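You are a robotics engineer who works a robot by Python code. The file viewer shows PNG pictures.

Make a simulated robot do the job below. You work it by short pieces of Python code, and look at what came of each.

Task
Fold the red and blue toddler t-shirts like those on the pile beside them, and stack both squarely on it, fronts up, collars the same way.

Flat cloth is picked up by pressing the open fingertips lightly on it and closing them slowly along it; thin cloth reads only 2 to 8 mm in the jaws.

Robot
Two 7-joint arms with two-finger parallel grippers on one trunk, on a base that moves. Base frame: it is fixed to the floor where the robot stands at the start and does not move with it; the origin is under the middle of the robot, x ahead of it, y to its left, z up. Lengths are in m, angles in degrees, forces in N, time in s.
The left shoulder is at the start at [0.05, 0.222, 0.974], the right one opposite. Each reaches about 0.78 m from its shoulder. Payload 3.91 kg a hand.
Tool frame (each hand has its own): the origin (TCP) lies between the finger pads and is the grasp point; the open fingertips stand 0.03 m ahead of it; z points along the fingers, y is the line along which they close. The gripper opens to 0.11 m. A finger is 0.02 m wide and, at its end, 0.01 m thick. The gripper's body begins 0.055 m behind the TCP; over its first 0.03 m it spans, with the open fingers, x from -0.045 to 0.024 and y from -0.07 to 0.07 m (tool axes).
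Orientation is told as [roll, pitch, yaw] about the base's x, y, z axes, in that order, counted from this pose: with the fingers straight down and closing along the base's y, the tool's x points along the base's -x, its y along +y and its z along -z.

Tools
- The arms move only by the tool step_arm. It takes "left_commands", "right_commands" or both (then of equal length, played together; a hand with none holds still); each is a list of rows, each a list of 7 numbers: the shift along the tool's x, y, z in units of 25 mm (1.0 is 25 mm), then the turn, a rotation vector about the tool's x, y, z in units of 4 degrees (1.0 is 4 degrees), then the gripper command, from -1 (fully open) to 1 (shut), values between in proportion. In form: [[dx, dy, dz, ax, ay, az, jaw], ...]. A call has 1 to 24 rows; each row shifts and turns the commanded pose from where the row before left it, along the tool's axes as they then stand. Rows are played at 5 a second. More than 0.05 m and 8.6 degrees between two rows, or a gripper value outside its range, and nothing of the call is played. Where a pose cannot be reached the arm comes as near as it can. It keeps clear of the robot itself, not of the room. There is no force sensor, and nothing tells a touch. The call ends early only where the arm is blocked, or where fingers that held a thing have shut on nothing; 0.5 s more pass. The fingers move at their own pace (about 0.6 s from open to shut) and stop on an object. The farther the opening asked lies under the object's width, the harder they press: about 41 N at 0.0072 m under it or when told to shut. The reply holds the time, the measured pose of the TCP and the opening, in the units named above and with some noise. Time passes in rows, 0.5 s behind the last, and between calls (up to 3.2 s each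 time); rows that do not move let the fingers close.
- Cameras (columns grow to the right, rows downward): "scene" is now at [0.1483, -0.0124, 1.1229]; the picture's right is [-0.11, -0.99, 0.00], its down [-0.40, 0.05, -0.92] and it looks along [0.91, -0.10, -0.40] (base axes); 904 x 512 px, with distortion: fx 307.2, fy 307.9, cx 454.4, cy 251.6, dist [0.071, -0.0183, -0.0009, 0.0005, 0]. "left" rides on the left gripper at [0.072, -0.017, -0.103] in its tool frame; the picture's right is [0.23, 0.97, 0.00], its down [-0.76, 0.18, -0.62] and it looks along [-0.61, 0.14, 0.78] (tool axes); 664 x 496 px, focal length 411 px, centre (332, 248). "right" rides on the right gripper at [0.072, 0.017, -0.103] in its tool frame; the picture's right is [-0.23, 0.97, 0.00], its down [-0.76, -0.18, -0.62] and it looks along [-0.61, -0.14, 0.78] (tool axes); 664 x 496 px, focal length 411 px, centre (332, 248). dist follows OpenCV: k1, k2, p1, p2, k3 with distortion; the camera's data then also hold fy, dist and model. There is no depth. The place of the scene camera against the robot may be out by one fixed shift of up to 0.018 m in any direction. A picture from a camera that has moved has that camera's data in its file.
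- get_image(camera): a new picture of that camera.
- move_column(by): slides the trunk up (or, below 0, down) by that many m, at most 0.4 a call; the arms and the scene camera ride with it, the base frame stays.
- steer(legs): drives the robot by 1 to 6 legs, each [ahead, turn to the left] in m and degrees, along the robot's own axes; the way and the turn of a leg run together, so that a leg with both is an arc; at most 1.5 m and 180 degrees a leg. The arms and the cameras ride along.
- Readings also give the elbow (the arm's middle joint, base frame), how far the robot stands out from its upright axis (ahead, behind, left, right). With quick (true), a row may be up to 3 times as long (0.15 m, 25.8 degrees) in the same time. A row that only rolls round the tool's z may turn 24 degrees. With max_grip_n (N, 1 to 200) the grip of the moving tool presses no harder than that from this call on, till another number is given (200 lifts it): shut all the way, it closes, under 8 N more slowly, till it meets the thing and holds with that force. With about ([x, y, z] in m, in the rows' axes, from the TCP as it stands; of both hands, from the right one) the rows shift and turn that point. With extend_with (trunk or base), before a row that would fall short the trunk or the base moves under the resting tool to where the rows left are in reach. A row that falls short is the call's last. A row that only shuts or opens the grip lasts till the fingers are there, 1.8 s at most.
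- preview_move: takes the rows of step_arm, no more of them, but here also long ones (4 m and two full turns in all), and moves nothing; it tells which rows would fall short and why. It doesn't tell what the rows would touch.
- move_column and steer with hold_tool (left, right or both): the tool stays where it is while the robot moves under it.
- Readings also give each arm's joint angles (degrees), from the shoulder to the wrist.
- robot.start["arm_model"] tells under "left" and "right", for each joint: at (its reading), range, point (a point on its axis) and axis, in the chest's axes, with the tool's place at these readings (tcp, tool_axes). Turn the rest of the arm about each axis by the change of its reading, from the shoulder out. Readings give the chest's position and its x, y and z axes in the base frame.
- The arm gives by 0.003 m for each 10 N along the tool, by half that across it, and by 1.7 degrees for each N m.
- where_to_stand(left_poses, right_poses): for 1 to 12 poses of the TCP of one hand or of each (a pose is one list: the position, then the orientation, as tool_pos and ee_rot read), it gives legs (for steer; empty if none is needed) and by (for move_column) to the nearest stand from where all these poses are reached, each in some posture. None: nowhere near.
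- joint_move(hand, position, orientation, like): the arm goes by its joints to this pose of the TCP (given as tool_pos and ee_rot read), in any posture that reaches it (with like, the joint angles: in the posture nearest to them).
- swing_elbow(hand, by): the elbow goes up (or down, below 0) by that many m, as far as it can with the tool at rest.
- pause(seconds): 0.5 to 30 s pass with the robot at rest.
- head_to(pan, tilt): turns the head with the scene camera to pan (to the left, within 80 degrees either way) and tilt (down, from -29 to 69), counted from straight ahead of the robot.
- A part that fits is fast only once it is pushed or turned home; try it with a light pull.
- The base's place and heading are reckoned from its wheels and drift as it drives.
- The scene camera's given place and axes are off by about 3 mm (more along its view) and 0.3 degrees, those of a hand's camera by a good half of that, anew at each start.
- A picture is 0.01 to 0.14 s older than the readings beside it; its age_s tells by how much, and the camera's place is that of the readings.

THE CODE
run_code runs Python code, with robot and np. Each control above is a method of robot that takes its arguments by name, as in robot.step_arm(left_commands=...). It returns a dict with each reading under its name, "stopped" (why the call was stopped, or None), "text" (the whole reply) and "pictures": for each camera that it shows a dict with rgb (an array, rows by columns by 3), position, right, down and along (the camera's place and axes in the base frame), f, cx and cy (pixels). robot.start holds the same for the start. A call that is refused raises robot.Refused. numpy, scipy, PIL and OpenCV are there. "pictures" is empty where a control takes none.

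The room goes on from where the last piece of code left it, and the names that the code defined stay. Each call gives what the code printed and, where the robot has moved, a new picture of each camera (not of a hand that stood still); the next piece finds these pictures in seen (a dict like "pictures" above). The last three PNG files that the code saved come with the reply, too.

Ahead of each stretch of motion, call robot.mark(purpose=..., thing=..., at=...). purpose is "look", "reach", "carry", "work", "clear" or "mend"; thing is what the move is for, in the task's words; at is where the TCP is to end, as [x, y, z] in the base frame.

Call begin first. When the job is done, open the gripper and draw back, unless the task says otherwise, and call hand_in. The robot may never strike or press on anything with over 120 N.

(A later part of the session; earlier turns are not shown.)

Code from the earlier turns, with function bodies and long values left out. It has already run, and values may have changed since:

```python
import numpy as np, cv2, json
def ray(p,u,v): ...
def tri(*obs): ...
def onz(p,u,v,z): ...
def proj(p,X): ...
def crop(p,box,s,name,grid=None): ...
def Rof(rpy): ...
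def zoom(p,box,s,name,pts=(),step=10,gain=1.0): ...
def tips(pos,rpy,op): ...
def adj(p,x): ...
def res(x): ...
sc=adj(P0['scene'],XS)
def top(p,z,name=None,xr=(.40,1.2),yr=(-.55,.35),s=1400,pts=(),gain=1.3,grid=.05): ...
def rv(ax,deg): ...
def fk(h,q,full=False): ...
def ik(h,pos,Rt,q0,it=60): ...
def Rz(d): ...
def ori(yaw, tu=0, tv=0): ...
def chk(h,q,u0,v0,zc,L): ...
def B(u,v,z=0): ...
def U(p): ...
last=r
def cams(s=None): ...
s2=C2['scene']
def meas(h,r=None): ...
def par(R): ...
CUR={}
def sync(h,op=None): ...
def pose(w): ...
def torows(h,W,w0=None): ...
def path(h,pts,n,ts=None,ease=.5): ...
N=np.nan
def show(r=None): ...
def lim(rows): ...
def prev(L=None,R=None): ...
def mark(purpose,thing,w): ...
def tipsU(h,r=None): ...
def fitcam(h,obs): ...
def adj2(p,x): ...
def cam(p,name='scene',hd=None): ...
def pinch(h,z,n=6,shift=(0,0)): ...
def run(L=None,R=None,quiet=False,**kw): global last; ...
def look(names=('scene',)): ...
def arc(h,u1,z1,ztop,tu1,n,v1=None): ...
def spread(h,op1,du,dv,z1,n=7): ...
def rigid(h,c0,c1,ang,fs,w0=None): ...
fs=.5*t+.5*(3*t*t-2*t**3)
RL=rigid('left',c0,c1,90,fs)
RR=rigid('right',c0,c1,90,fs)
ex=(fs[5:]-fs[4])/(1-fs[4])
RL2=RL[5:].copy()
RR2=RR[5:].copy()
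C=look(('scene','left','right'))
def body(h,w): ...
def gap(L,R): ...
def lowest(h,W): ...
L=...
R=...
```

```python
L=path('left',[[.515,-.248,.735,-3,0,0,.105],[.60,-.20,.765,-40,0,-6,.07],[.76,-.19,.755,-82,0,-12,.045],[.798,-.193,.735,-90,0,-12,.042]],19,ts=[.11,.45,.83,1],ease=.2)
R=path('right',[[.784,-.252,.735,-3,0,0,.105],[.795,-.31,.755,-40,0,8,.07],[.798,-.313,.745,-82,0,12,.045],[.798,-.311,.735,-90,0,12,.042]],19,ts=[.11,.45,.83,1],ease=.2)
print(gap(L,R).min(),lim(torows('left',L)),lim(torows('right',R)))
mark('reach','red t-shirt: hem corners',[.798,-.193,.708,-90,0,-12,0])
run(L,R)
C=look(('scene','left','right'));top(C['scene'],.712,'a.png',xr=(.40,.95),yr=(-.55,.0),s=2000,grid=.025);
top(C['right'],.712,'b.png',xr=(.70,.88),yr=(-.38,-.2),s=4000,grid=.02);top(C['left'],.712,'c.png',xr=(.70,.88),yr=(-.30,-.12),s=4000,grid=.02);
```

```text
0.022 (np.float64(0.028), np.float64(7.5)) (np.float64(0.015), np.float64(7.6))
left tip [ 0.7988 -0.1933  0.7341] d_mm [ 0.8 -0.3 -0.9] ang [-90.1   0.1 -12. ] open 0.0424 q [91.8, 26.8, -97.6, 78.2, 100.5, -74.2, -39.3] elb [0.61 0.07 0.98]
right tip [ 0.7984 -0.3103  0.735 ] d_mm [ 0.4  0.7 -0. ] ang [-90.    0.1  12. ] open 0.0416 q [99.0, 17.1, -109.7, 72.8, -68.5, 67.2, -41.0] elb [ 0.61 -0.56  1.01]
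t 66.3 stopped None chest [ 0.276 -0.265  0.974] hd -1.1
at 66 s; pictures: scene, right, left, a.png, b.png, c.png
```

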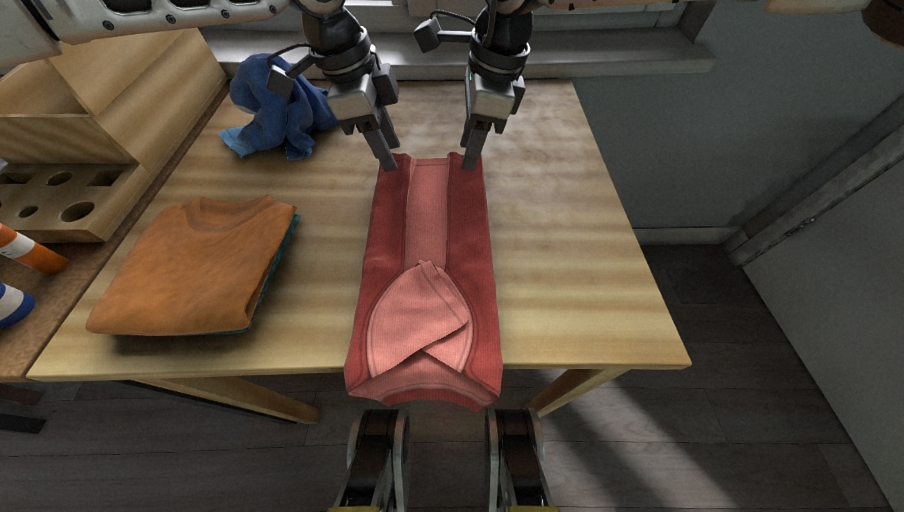

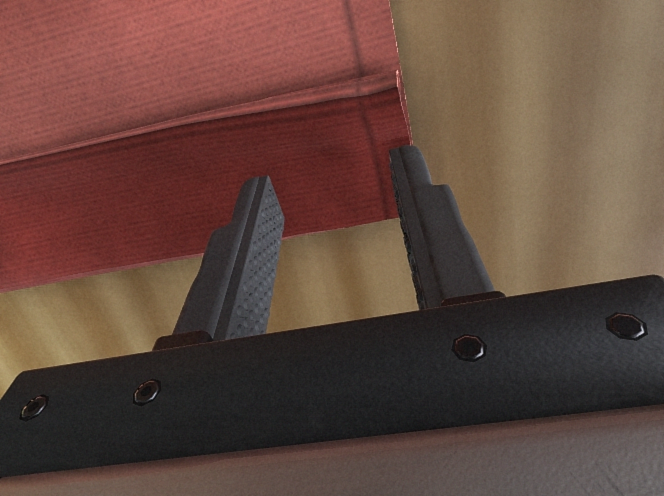

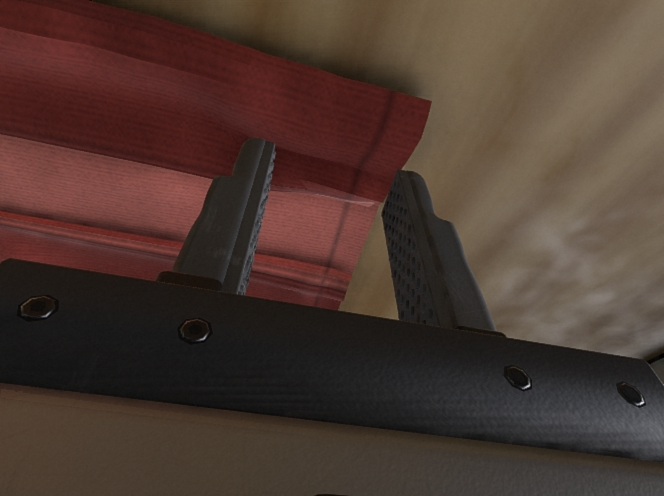

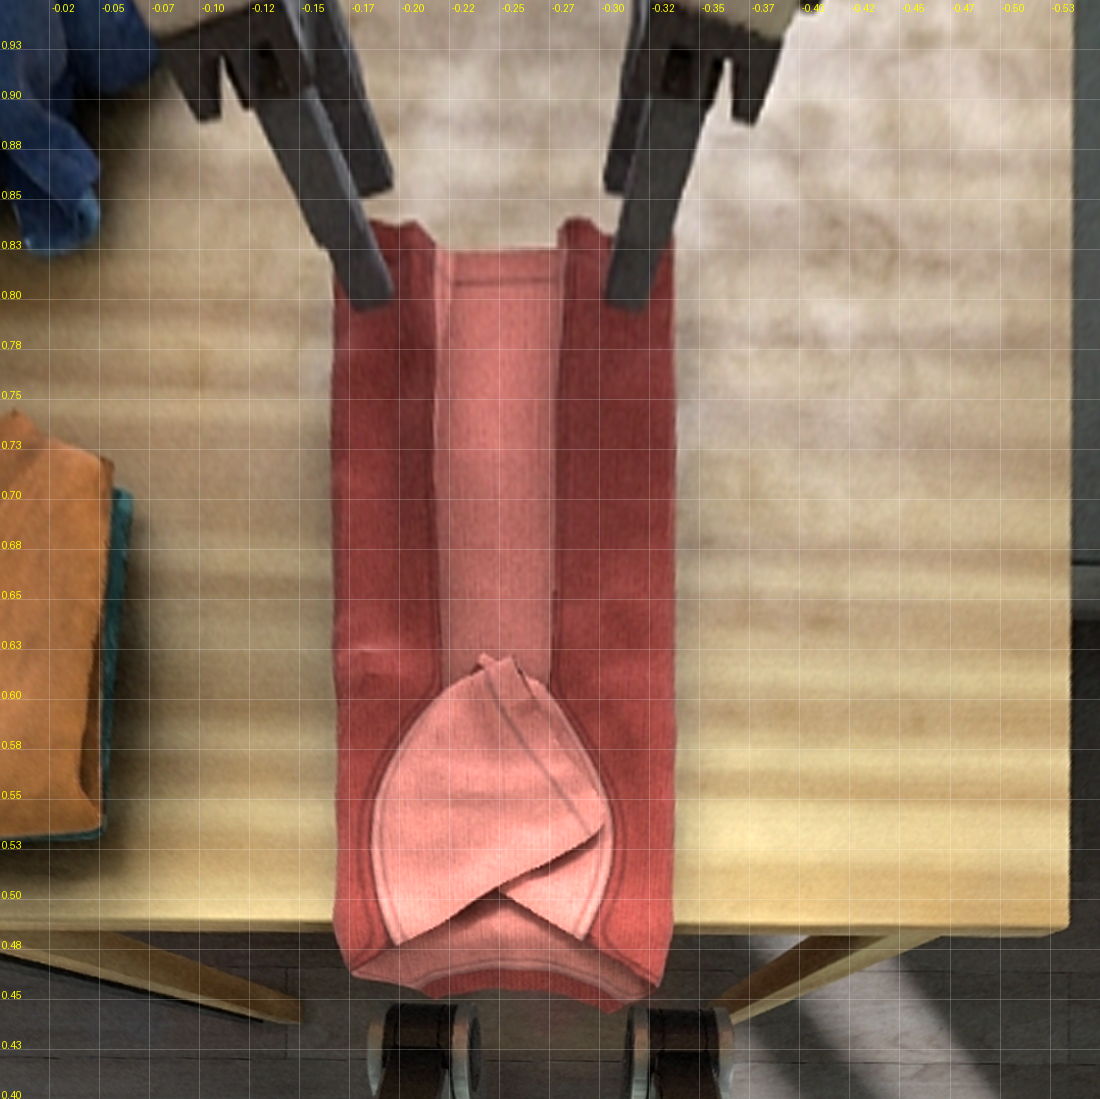

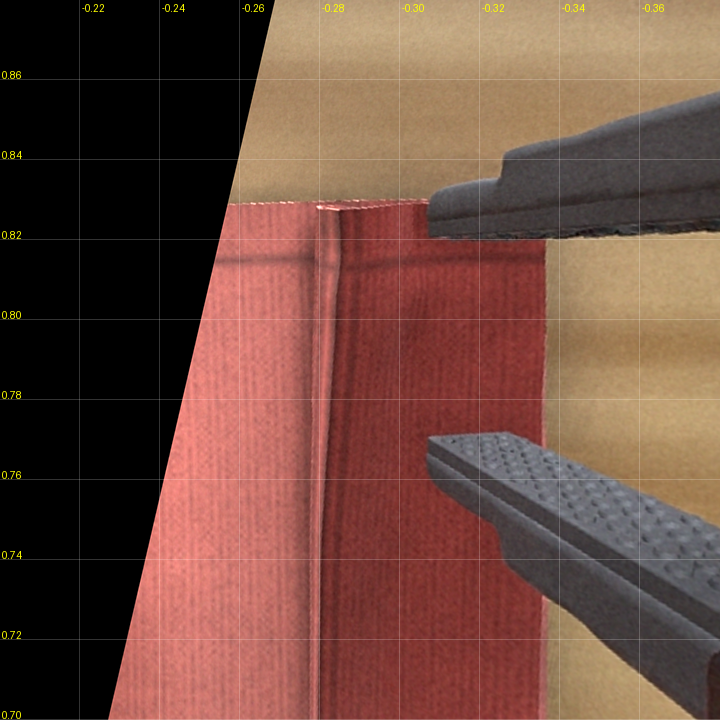

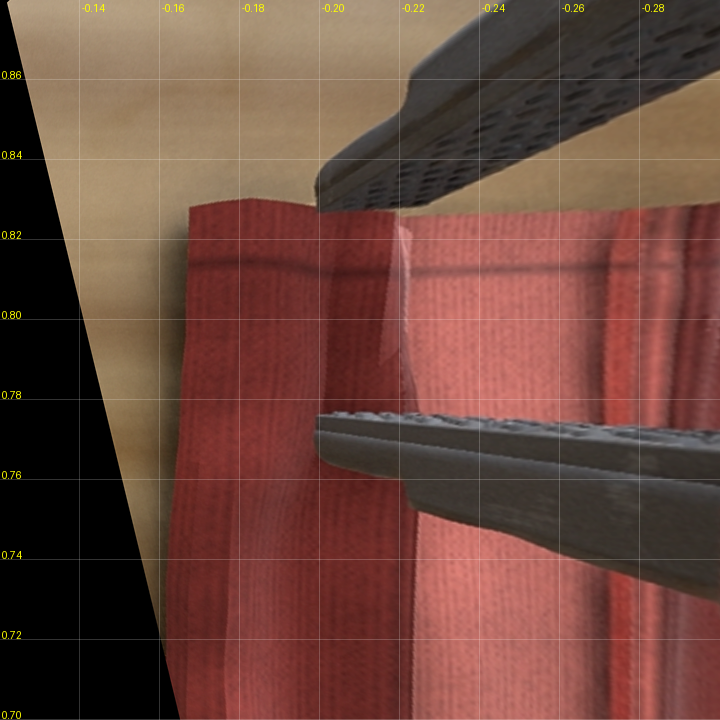

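```python
def pinch(h,z,d=(0,0),oend=.008,step=.006):
    # d: unit direction toward the finger that is to stay put; the jaws lead the arm by about 1.5 rows
    w=CUR[h].copy();o0=w[6];W=[];k=0;lead=1.5 if any(d) else 0
    while True:
        k+=1;o=o0-step*max(0,k-lead);x=w.copy();x[2]=z
        s=min(step*k,o0-oend)/2;x[0]+=d[0]*s;x[1]+=d[1]*s
        x[6]=o if o>=max(.0135,oend+.004) else 0;W.append(x)
        if x[6]==0:break
    W.append(W[-1].copy());return np.array(W)
def same(a,b):
    n=max(len(a),len(b));f=lambda x:np.vstack([x]+[x[-1:]]*(n-len(x)));return f(a),f(b)
run(path('left',[[.801,-.192,.7068,N,N,N,N]],4,ease=1),path('right',[[.802,-.311,.7070,N,N,N,N]],4,ease=1))
mark('work','red t-shirt: fold the hem up to the shoulders',[.646,-.192,.84,-90,20,-12,0])
run(*same(pinch('left',.7068,(-1,0)),pinch('right',.7070,(-1,0))))
def half(h,uc,zc,a0,a1,r0,r1,tu1,n):
    w=CUR[h].copy();t=np.arange(1,n+1)/n;t=.5*t+.5*(3*t*t-2*t**3);W=[]
    for s in t:
        a=np.radians(a0+(a1-a0)*s);r=r0+(r1-r0)*s;x=w.copy();x[0]=uc+r*np.cos(a);x[2]=zc+r*np.sin(a);x[4]=w[4]+(tu1-w[4])*s;W.append(x)
    return np.array(W)
if last['left_opening']>.003 and last['right_opening']>.003:
    run(half('left',.646,.709,0,90,.138,.128,20,12),half('right',.646,.709,0,90,.139,.128,20,12))
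```

```text
left tip [ 0.8012 -0.1927  0.7081] d_mm [ 0.2 -0.7  1.3] ang [-90.1   0.1 -12.1] open 0.0424 q [88.8, 26.2, -98.1, 76.6, 98.8, -72.0, -40.4] elb [0.61 0.06 0.97]
right tip [ 0.8023 -0.3106  0.7089] d_mm [0.3 0.4 1.9] ang [-90.    0.2  12. ] open 0.0416 q [95.9, 16.1, -110.4, 70.6, -69.8, 65.1, -42.2] elb [ 0.61 -0.56  1.  ]
t 67.4 stopped None chest [ 0.275 -0.265  0.974] hd -1.1
left tip [ 0.7848 -0.193   0.708 ] d_mm [ 0.8 -1.   1.2] ang [-89.8   0.4 -12.2] open 0.0064 q [89.7, 28.4, -99.5, 82.3, 98.2, -70.3, -36.8] elb [0.6  0.07 0.97]
right tip [ 0.7863 -0.3102  0.7088] d_mm [1.3 0.8 1.8] ang [-90.2   0.3  11.8] open 0.007 q [97.0, 17.9, -111.2, 76.2, -71.2, 63.6, -38.4] elb [ 0.61 -0.57  1.  ]
t 74.4 stopped None chest [ 0.276 -0.265  0.975] hd -1.1
left tip [ 0.6465 -0.1921  0.8361] d_mm [ 0.5 -0.1 -0.9] ang [-89.9  19.9 -12.2] open 0.0056 q [109.0, 43.6, -94.5, 132.9, 85.9, -75.0, 0.7] elb [0.55 0.14 1.05]
right tip [ 0.6466 -0.3111  0.8366] d_mm [ 0.6 -0.1 -0.4] ang [-90.2  20.   12.1] open 0.0068 q [124.6, 31.5, -110.0, 128.4, -88.4, 60.3, 3.8] elb [ 0.54 -0.63  1.12]
t 77.3 stopped None chest [ 0.276 -0.266  0.974] hd -1.1
at 78 s; pictures: scene, right, left
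```

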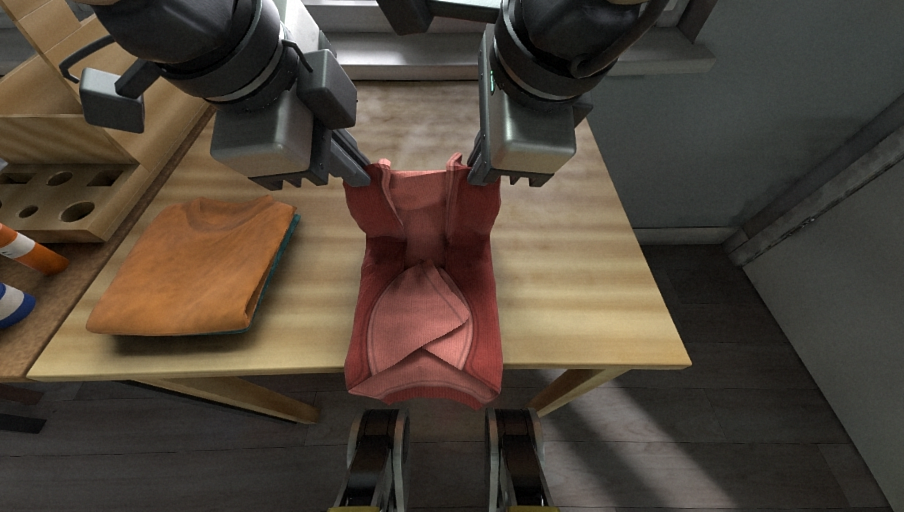

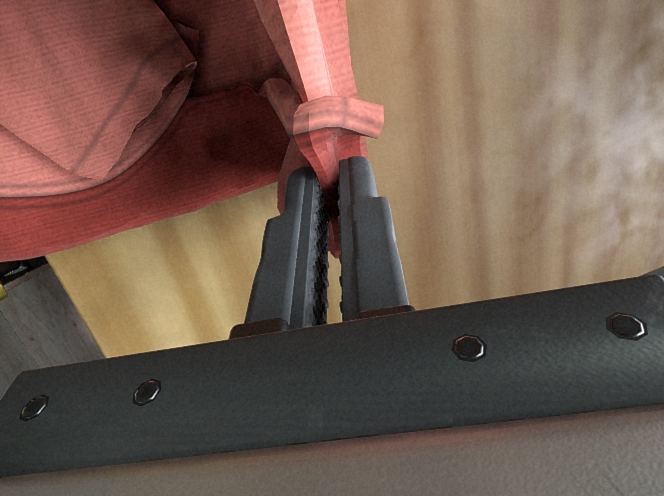

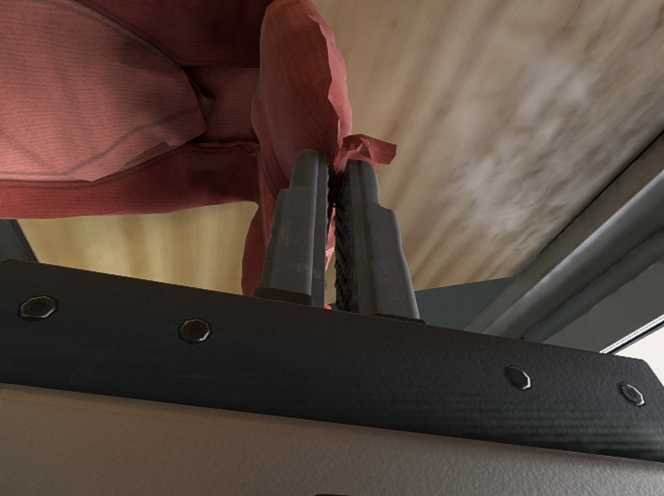

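```python
def handcam(h,w):
    p,R=pose(np.array(w,float));s=-1 if h=='left' else 1
    return dict(position=p+R@[.072,s*.017,-.103],right=R@[-s*.227,.974,0],down=R@[-.762,-s*.178,-.622],along=R@[-.606,-s*.141,.783],f=411.4,cx=332,cy=248)
hc=handcam('right',[.598,-.49,.724,-90,-40,0,0])
for u,v in[(125,165),(210,128),(120,80),(165,178),(230,205),(190,170),(100,20)]:print((u,v),onz(hc,u,v,0))
import os;print(os.listdir('.'))
```

```text
(125, 165) [-2.0078 -1.2971  0.    ]
(210, 128) [-0.7981 -0.938   0.    ]
(120, 80) [-1.4052 -0.7568 -0.    ]
(165, 178) [-1.5015 -1.2986  0.    ]
(230, 205) [-0.9185 -1.3395  0.    ]
(190, 170) [-1.1518 -1.1888  0.    ]
(100, 20) [-1.2888 -0.5118  0.    ]
['now.json', '.link', '.new', 'a.png', '.mark', 'c.png', '.shown', 'printed.txt', 'pics', 'b.png']
at 78 s; pictures: none, as the robot has not moved
```

```python
mark('work','red t-shirt: fold the hem up to the shoulders',[.508,-.192,.735,-90,35,-12,0])
last=robot.steer(legs=[[-.23,0]],hold_tool='both')
print([l for l in last['text'].split('\n') if not l.startswith(('left_','right_'))]);show()
C=look();top(C['scene'],.703,'a.png',xr=(.35,1.15),yr=(-.6,.22),s=1400,grid=.05);
```

```text
['time_s: 82.8', 'trunk travel left (down, up): [-0.216, 0.266]', 'robot x, y, heading: [0.0853, -0.2516, 6.8]', 'stands out: [0.63, 0.29, 0.4, 0.36]', 'chest position: [0.0844, -0.2495, 0.9742]', 'chest axes: [[0.993, 0.1183, 0.0002], [-0.1183, 0.993, 0.0], [-0.0002, 0.0, 1.0]]', 'head pan, tilt: [0.0, 56.1]']
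left tip [ 0.6489 -0.1908  0.8363] d_mm [ 2.9  1.2 -0.7] ang [-90.   20.2 -12.2] open 0.0056 q [100.3, 25.6, -94.2, 75.6, 91.0, -70.4, -39.9] elb [0.38 0.07 1.02]
right tip [ 0.6491 -0.3087  0.8369] d_mm [ 3.1  2.3 -0.1] ang [-90.1  20.2  12.1] open 0.0068 q [107.6, 17.3, -107.0, 70.5, -77.7, 62.8, -41.3] elb [ 0.37 -0.56  1.06]
t 82.8 stopped None chest [ 0.049 -0.259  0.974] hd -1.2
at 83 s; pictures: scene, a.png
```

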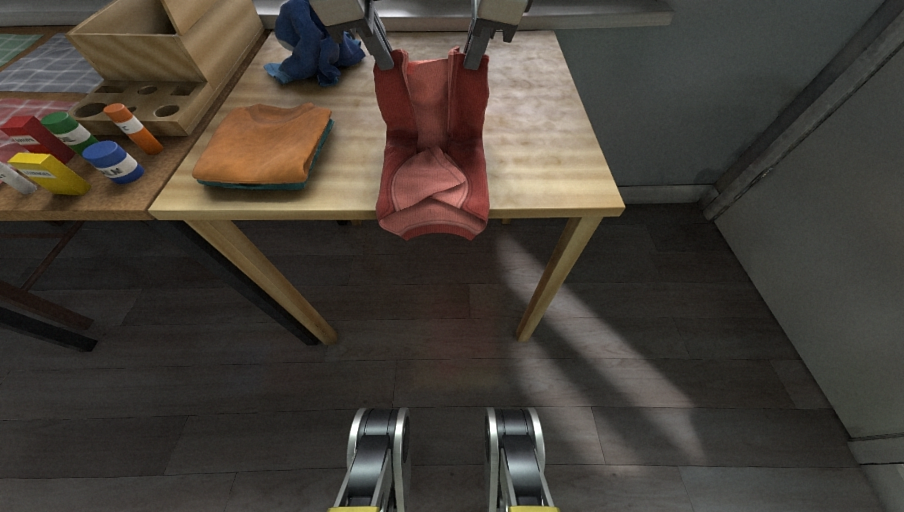

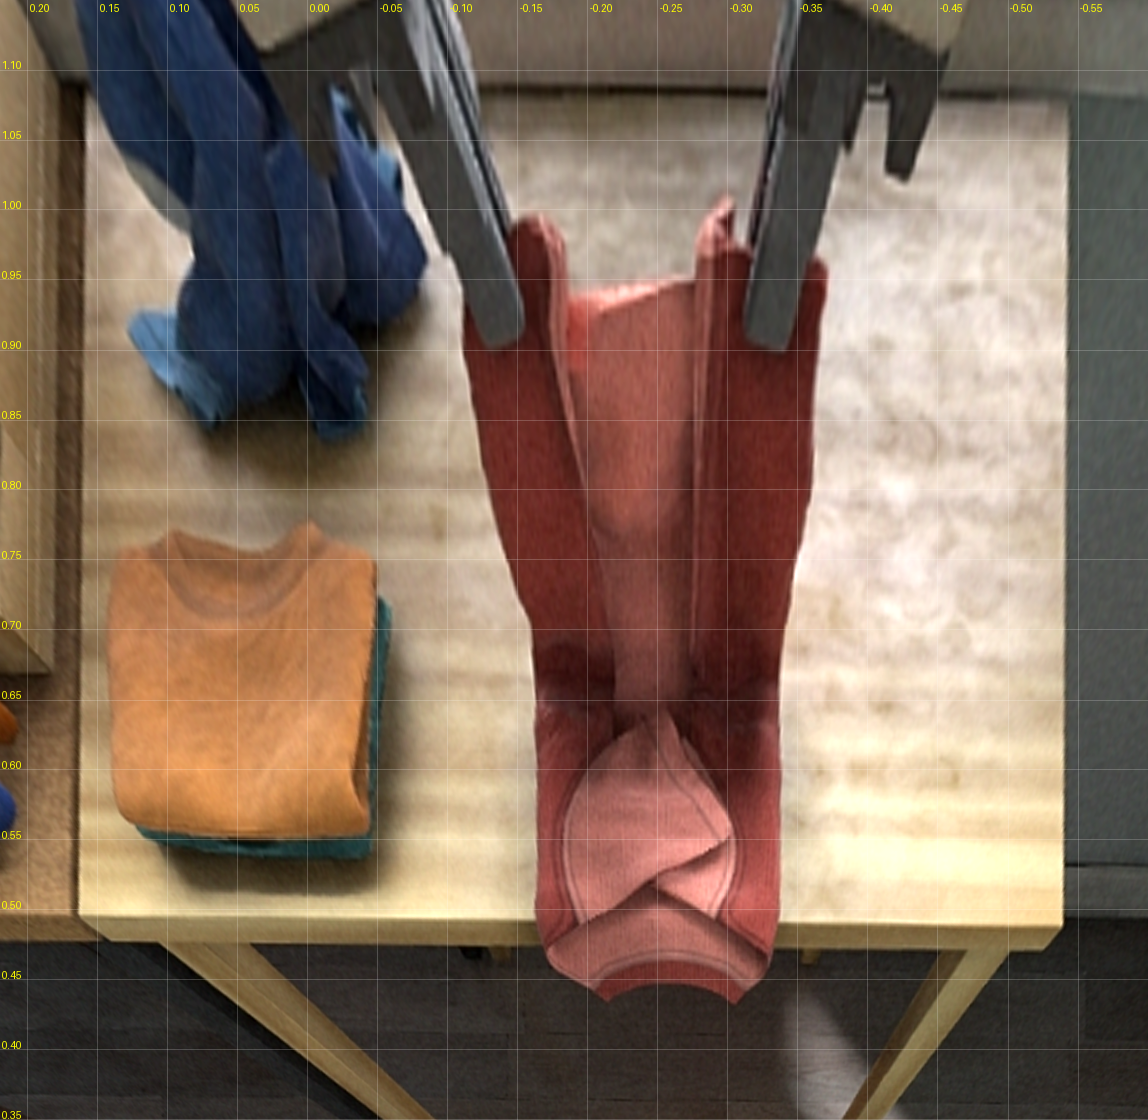

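```python
sync('left');sync('right')
L=half('left',.649,.709,90,169,.127,.141,35,12);R=half('right',.649,.709,90,169,.128,.141,35,12)
print(L[-1],gap(L,R).min());prev(L,R)
run(L,R)
C=look(('scene','left','right'));top(C['scene'],.72,'a.png',xr=(.35,.85),yr=(-.5,.0),s=2000,grid=.025);
```

```text
[  0.51059057  -0.19083116   0.73590407 -90.0490144   35.
 -12.17386142   0.        ] 0.022
{'left_commands': (np.float64(0.02), np.float64(1.5)), 'right_commands': (np.float64(0.02), np.float64(1.5))}
every row is in reach
left tip [ 0.5107 -0.1913  0.736 ] d_mm [ 0.1 -0.5  0.1] ang [-90.1  35.1 -12.3] open 0.0056 q [92.1, 40.0, -105.6, 124.2, 46.3, -65.1, 4.4] elb [0.35 0.13 0.98]
right tip [ 0.5102 -0.3084  0.7361] d_mm [-0.4  0.3  0.2] ang [-90.   34.9  12. ] open 0.0066 q [106.1, 27.8, -120.1, 120.5, -130.3, 55.6, 15.5] elb [ 0.36 -0.61  1.04]
t 85.8 stopped None chest [ 0.049 -0.259  0.974] hd -1.2
at 86 s; pictures: scene, right, left, a.png
```

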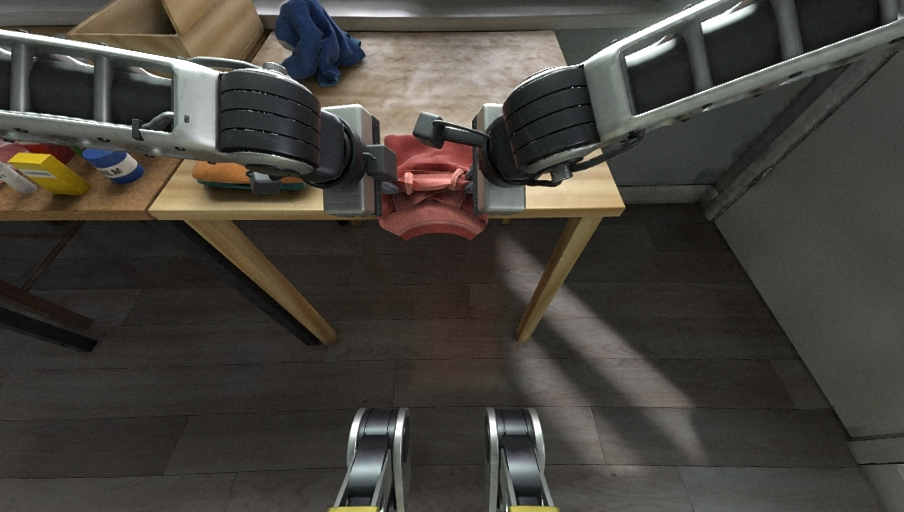

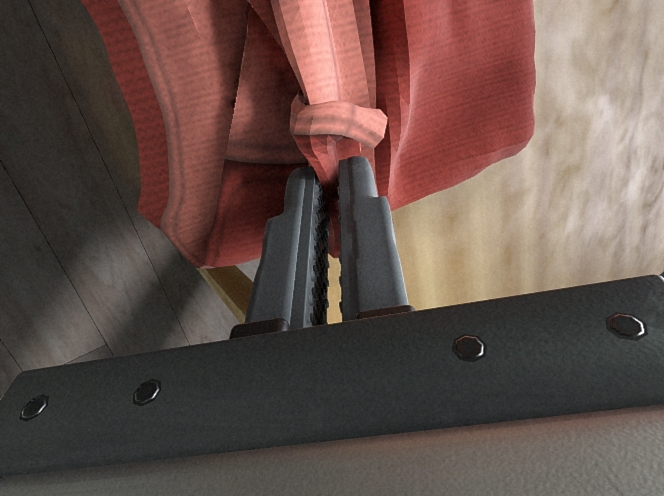

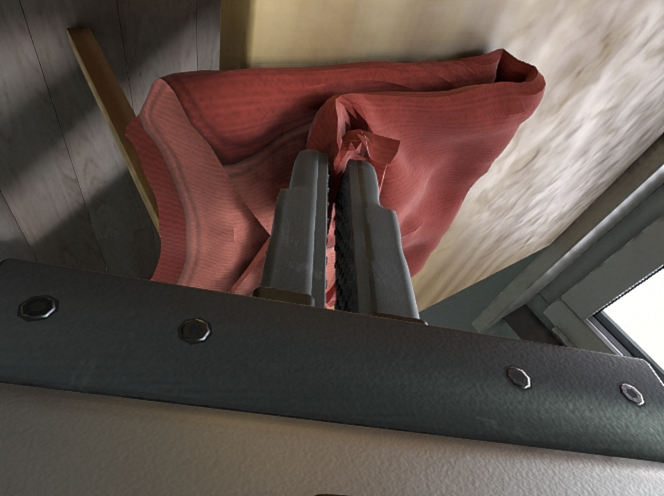

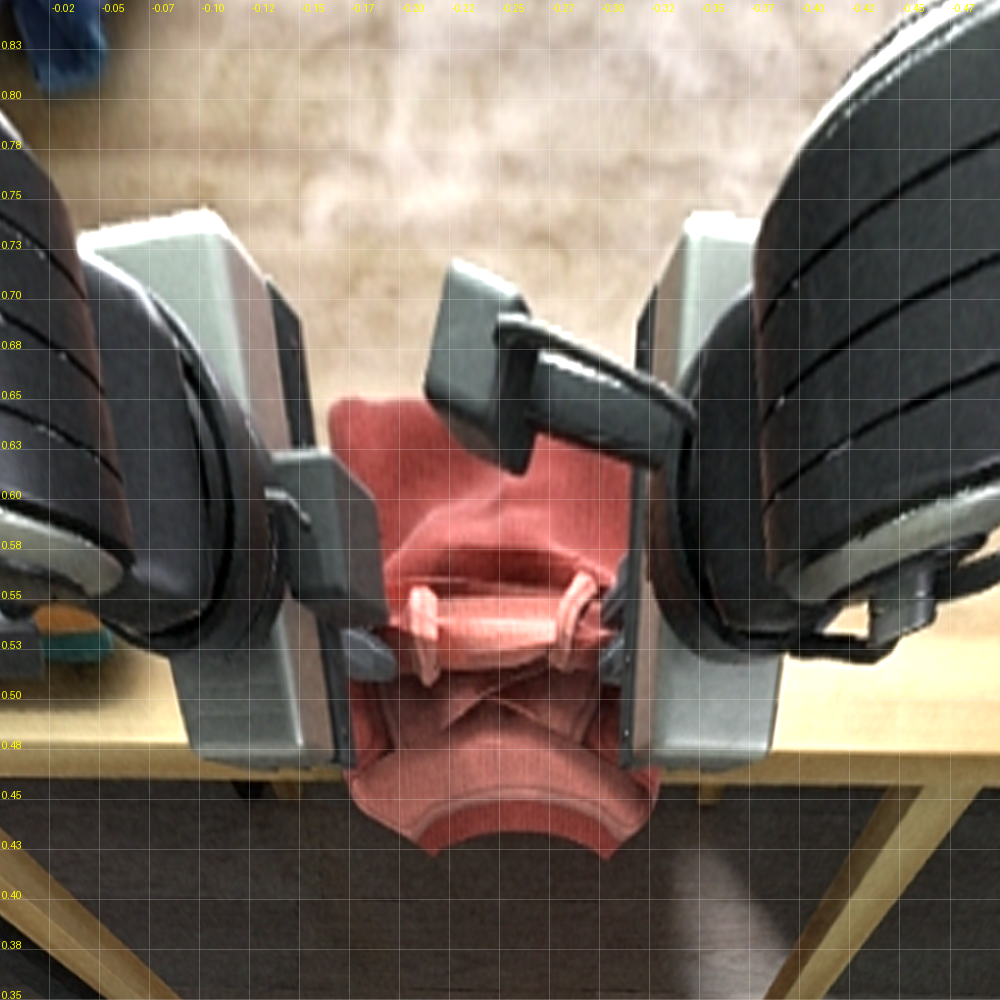

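```python
s=C['scene']
print('L shoulder',tri((s,379,224),(C['left'],162,77)))
print('L collar',tri((s,406,240),(C['left'],127,129)))
print('L fold',tri((s,385,137),(C['left'],543,88)), onz(C['left'],501,49,.712))
print('R shoulder',tri((s,487,226),(C['right'],202,267)))
print('R collar',tri((s,471,241),(C['right'],139,212)))
print('R fold',onz(C['right'],534,140,.72),onz(C['right'],533,10,.72))
zoom(s,(360,110,510,250),8,'a.png',gain=1.3)
```

```text
L shoulder (array([ 0.4673, -0.17  ,  0.6986]), [0.0009, 0.0009])
L collar (array([ 0.4588, -0.2072,  0.6704]), [0.0001, 0.0001])
L fold (array([ 0.6236, -0.1708,  0.7339]), [0.0006, 0.0006]) [ 0.6107 -0.1634  0.712 ]
R shoulder (array([ 0.4624, -0.3318,  0.6975]), [0.0007, 0.0007])
R collar (array([ 0.4505, -0.3075,  0.676 ]), [0.0001, 0.0001])
R fold [ 0.6468 -0.3343  0.72  ] [ 0.6472 -0.2711  0.72  ]
at 86 s; pictures: a.png
```

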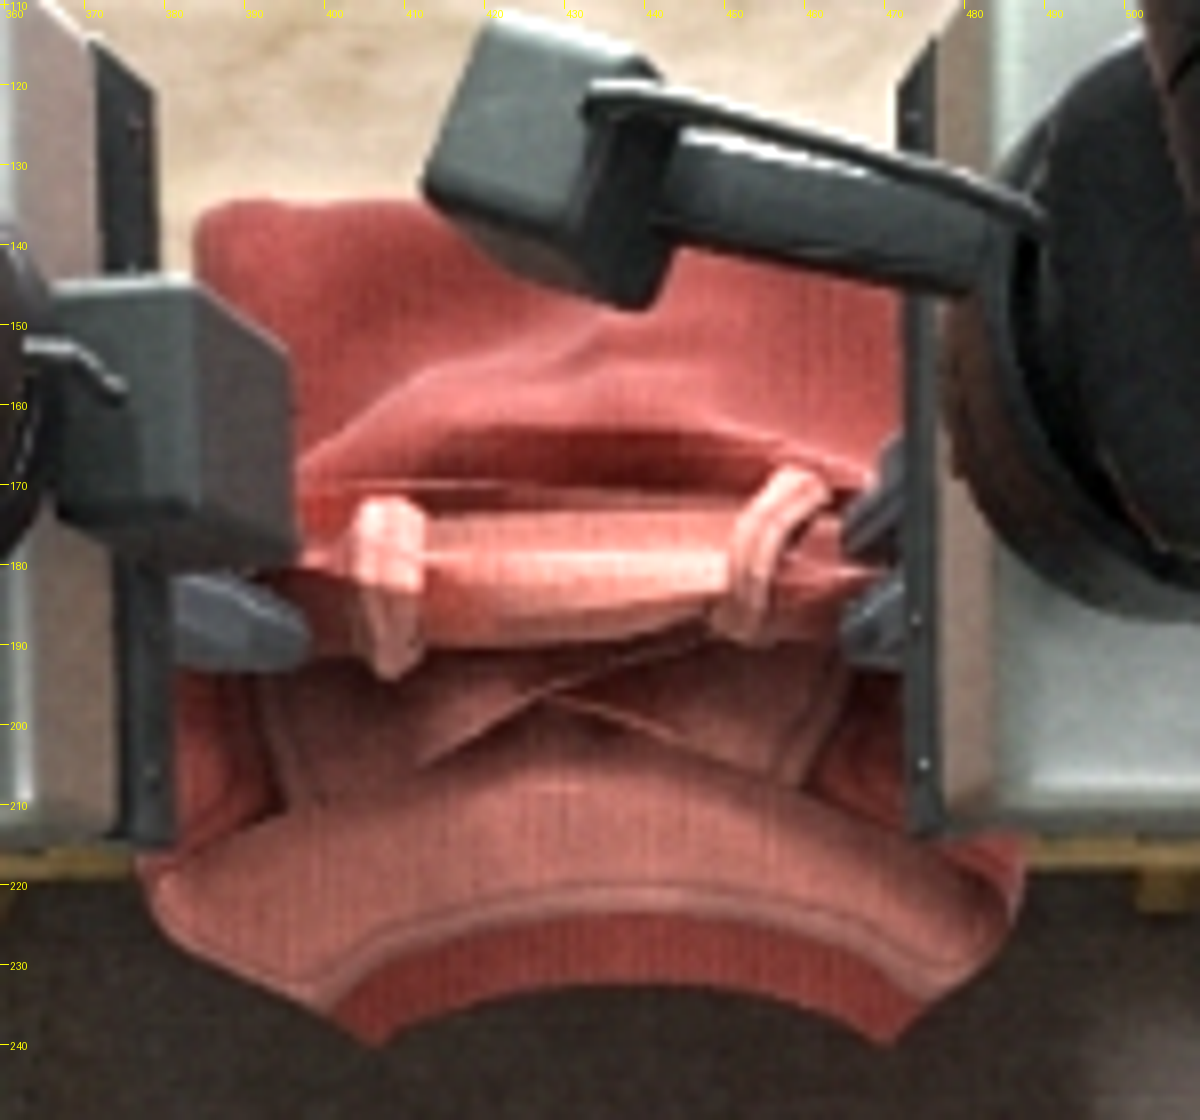

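```python
def rel(h):
    return path(h,[[.512,N,.733,N,34,N,.018],[.509,N,.734,N,30,N,.030],[.495,N,.745,N,20,N,.032],[.508,N,.783,N,6,N,.026],[.55,N,.778,N,-4,N,.012],[.562,N,.75,N,-4,N,.012]],16,ts=[.1,.2,.36,.58,.82,1],ease=.1)
L=rel('left');R=rel('right');print(gap(L,R).min(),lim(torows('left',L)))
mark('work','red t-shirt: smooth the hem',[.52,-.191,.716,-90,-4,-12,0])
run(L,R)
C=look(('scene','left','right'));zoom(C['scene'],(360,110,510,250),8,'a.png',gain=1.3);
```

```text
0.022 (np.float64(0.017), np.float64(4.4))
left tip [ 0.5616 -0.1908  0.7492] d_mm [-0.4  0.  -0.8] ang [-90.3  -4.1 -12. ] open 0.0136 q [93.0, 25.7, -97.2, 76.3, 104.9, -78.1, -39.9] elb [0.38 0.07 0.99]
right tip [ 0.5625 -0.3088  0.7493] d_mm [ 0.5 -0.1 -0.7] ang [-90.1  -4.   12.2] open 0.0112 q [99.5, 17.4, -108.6, 71.2, -64.7, 71.8, -42.7] elb [ 0.38 -0.56  1.02]
t 89.4 stopped None chest [ 0.049 -0.259  0.976] hd -1.2
at 89 s; pictures: scene, right, left, a.png
```

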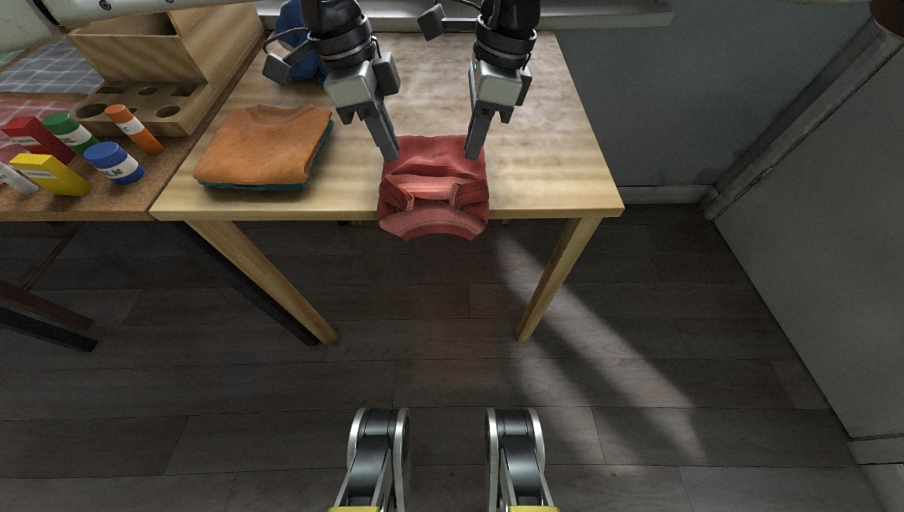

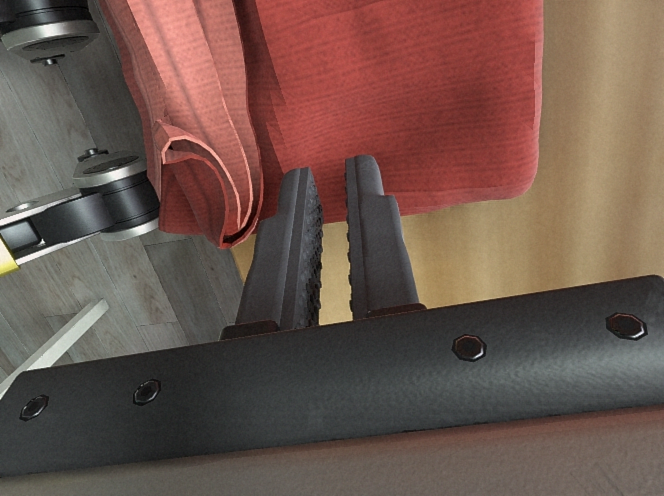

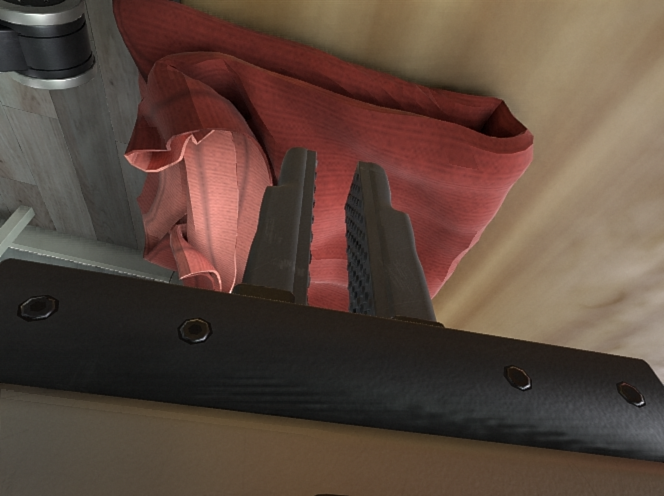

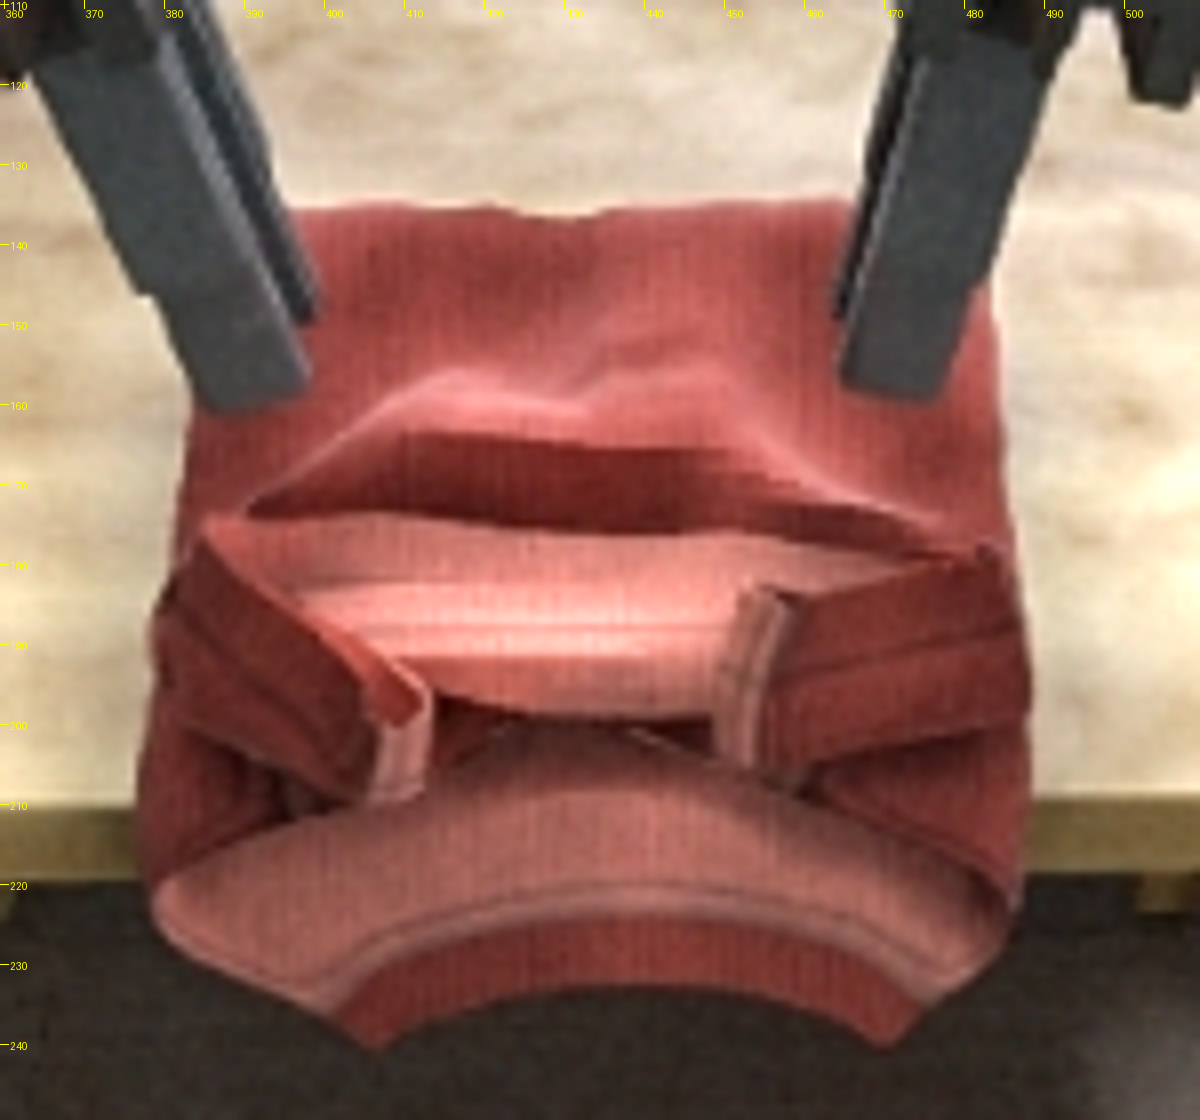

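```python
def pinspread(h,upin,zpin,sgn,op1,tu0,tu1,n=9,op0=None):
    # sgn: direction (+1/-1 in u) in which the free finger strokes; returns start pose and stroke rows
    w=CUR[h].copy();op0=op0 or w[6]
    def at(f):
        x=w.copy();op=op0+(op1-op0)*f;tu=np.radians(tu0+(tu1-tu0)*min(1,f*1.5));d=op/2+.005
        x[0]=upin+sgn*d*np.cos(tu);x[2]=zpin+sgn*d*np.sin(tu);x[4]=np.degrees(tu);x[6]=op;return x
    W=[]
    for k in range(1,n+3):
        x=at(min(1,k/n));x[6]=at(np.clip((k-1.5)/n,0,1))[6];W.append(x)
    return at(0),np.array(W)
l0,LS=pinspread('left',.572,.7128,-1,.108,-15,-4,op0=.012);r0,RS=pinspread('right',.572,.7131,-1,.108,-15,-4,op0=.012)
L=path('left',[l0],4,ease=1);R=path('right',[r0],4,ease=1)
prev(np.vstack([L,LS]),np.vstack([R,RS]))
run(L,R)
run(LS,RS)
```

```text
{'left_commands': (np.float64(0.012), np.float64(3.8)), 'right_commands': (np.float64(0.012), np.float64(3.8))}
every row is in reach
left tip [ 0.5604 -0.1909  0.7157] d_mm [-0.9 -0.1  0. ] ang [-90.  -15.2 -12. ] open 0.0118 q [87.3, 18.7, -96.3, 59.9, 110.6, -85.8, -47.9] elb [0.39 0.03 0.96]
right tip [ 0.5612 -0.3089  0.7164] d_mm [-0.2 -0.2  0.5] ang [-90.1 -14.8  12. ] open 0.0112 q [92.3, 10.5, -107.5, 54.0, -58.9, 81.4, -51.2] elb [ 0.39 -0.52  0.98]
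t 91.0 stopped None chest [ 0.049 -0.259  0.976] hd -1.2
left tip [ 0.5134 -0.1904  0.7172] d_mm [0.3 0.4 0.3] ang [-90.   -4.  -12.1] open 0.1084 q [91.1, 31.2, -99.4, 90.7, 100.7, -72.6, -31.2] elb [0.37 0.09 0.98]
right tip [ 0.5131 -0.3089  0.7178] d_mm [-0.  -0.2  0.6] ang [-90.1  -4.   12. ] open 0.1076 q [100.5, 21.9, -113.0, 86.4, -68.0, 63.9, -33.8] elb [ 0.37 -0.58  1.02]
t 93.6 stopped None chest [ 0.049 -0.259  0.974] hd -1.2
at 94 s; pictures: scene, right, left
```

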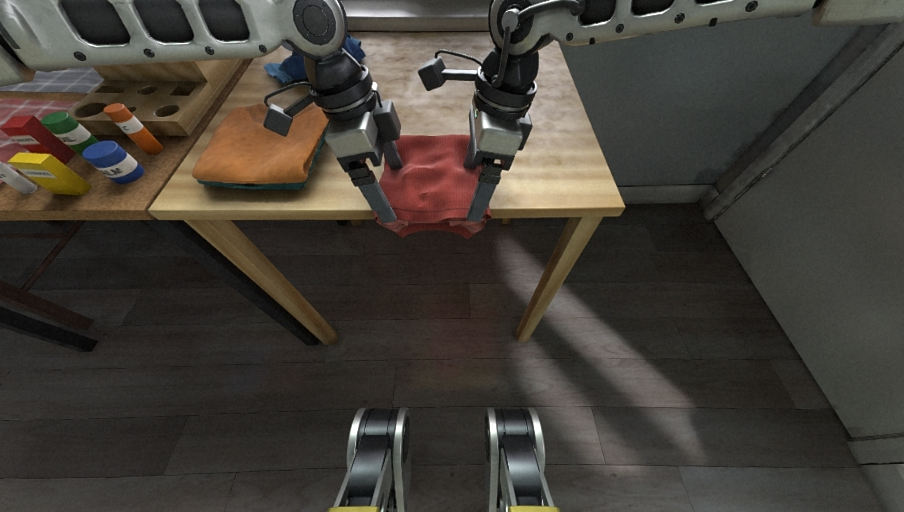

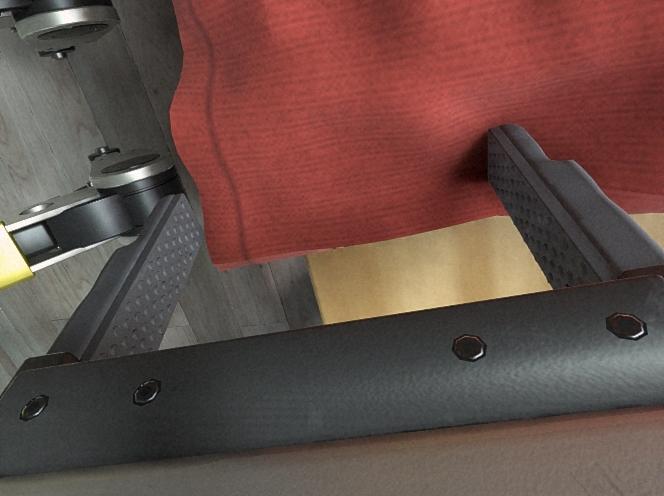

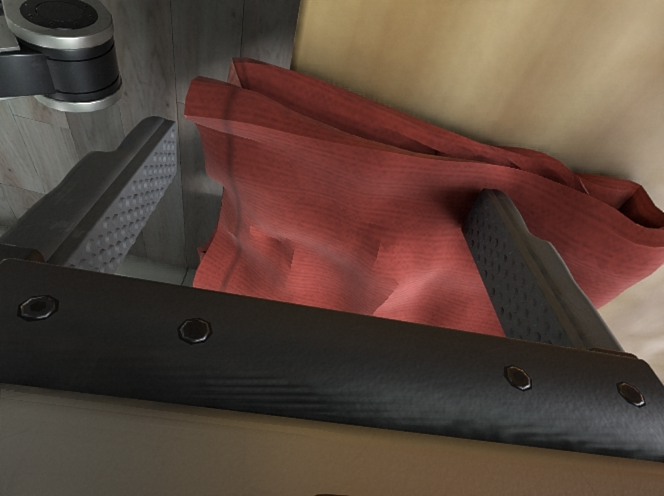

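```python
for tu in(55,62,70):
    L=np.array([[.50,-.191,.745,-90,0,-12,.108],[.45,-.19,.72,-90,30,-12,.108],[.465,-.19,.695,-90,tu,-12,.108],[.484,-.19,.708,-90,tu,-12,.08],[.50,-.19,.85,-90,tu-20,-12,0],[.5,-.19,.95,-90,10,-12,0]])
    R=L.copy();R[:,1]=-.31;R[:,5]=12
    print(tu);prev(L,R)
C=look(('scene',));s=C['scene']
zoom(s,(40,0,360,210),4.5,'a.png',gain=1.4,step=20)
zoom(s2,(0,0,320,350),4,'b.png',gain=1.4,step=20)
zoom(sc,(140,180,340,400),5,'c.png',gain=1.4,step=20)
```

```text
55
{'left_commands': (np.float64(0.151), np.float64(30.0)), 'right_commands': (np.float64(0.151), np.float64(30.0))}
right hand would fall short: row 3 (row 3: joint 3, 5 at its end (1 is at the shoulder); short by 0.004 m and 2.0 degrees; another posture of the arm reaches the last pose; with extend_with the robot looks for a place from which the rows are in reach)
62
{'left_commands': (np.float64(0.152), np.float64(32.0)), 'right_commands': (np.float64(0.152), np.float64(32.0))}
right hand would fall short: row 3, 4 (row 3: joint 3, 5 at its end (1 is at the shoulder); short by 0.01 m and 8.0 degrees; another posture of the arm reaches the last pose; with extend_with the robot looks for a place from which the rows are in reach)
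70
{'left_commands': (np.float64(0.152), np.float64(40.0)), 'right_commands': (np.float64(0.152), np.float64(40.0))}
right hand would fall short: row 3, 4, 5 (row 3: joint 3, 5 at its end (1 is at the shoulder); short by 0.017 m and 16.0 degrees; another posture of the arm reaches the last pose; with extend_with the robot looks for a place from which the rows are in reach)
at 94 s; pictures: scene, a.png, b.png, c.png
```

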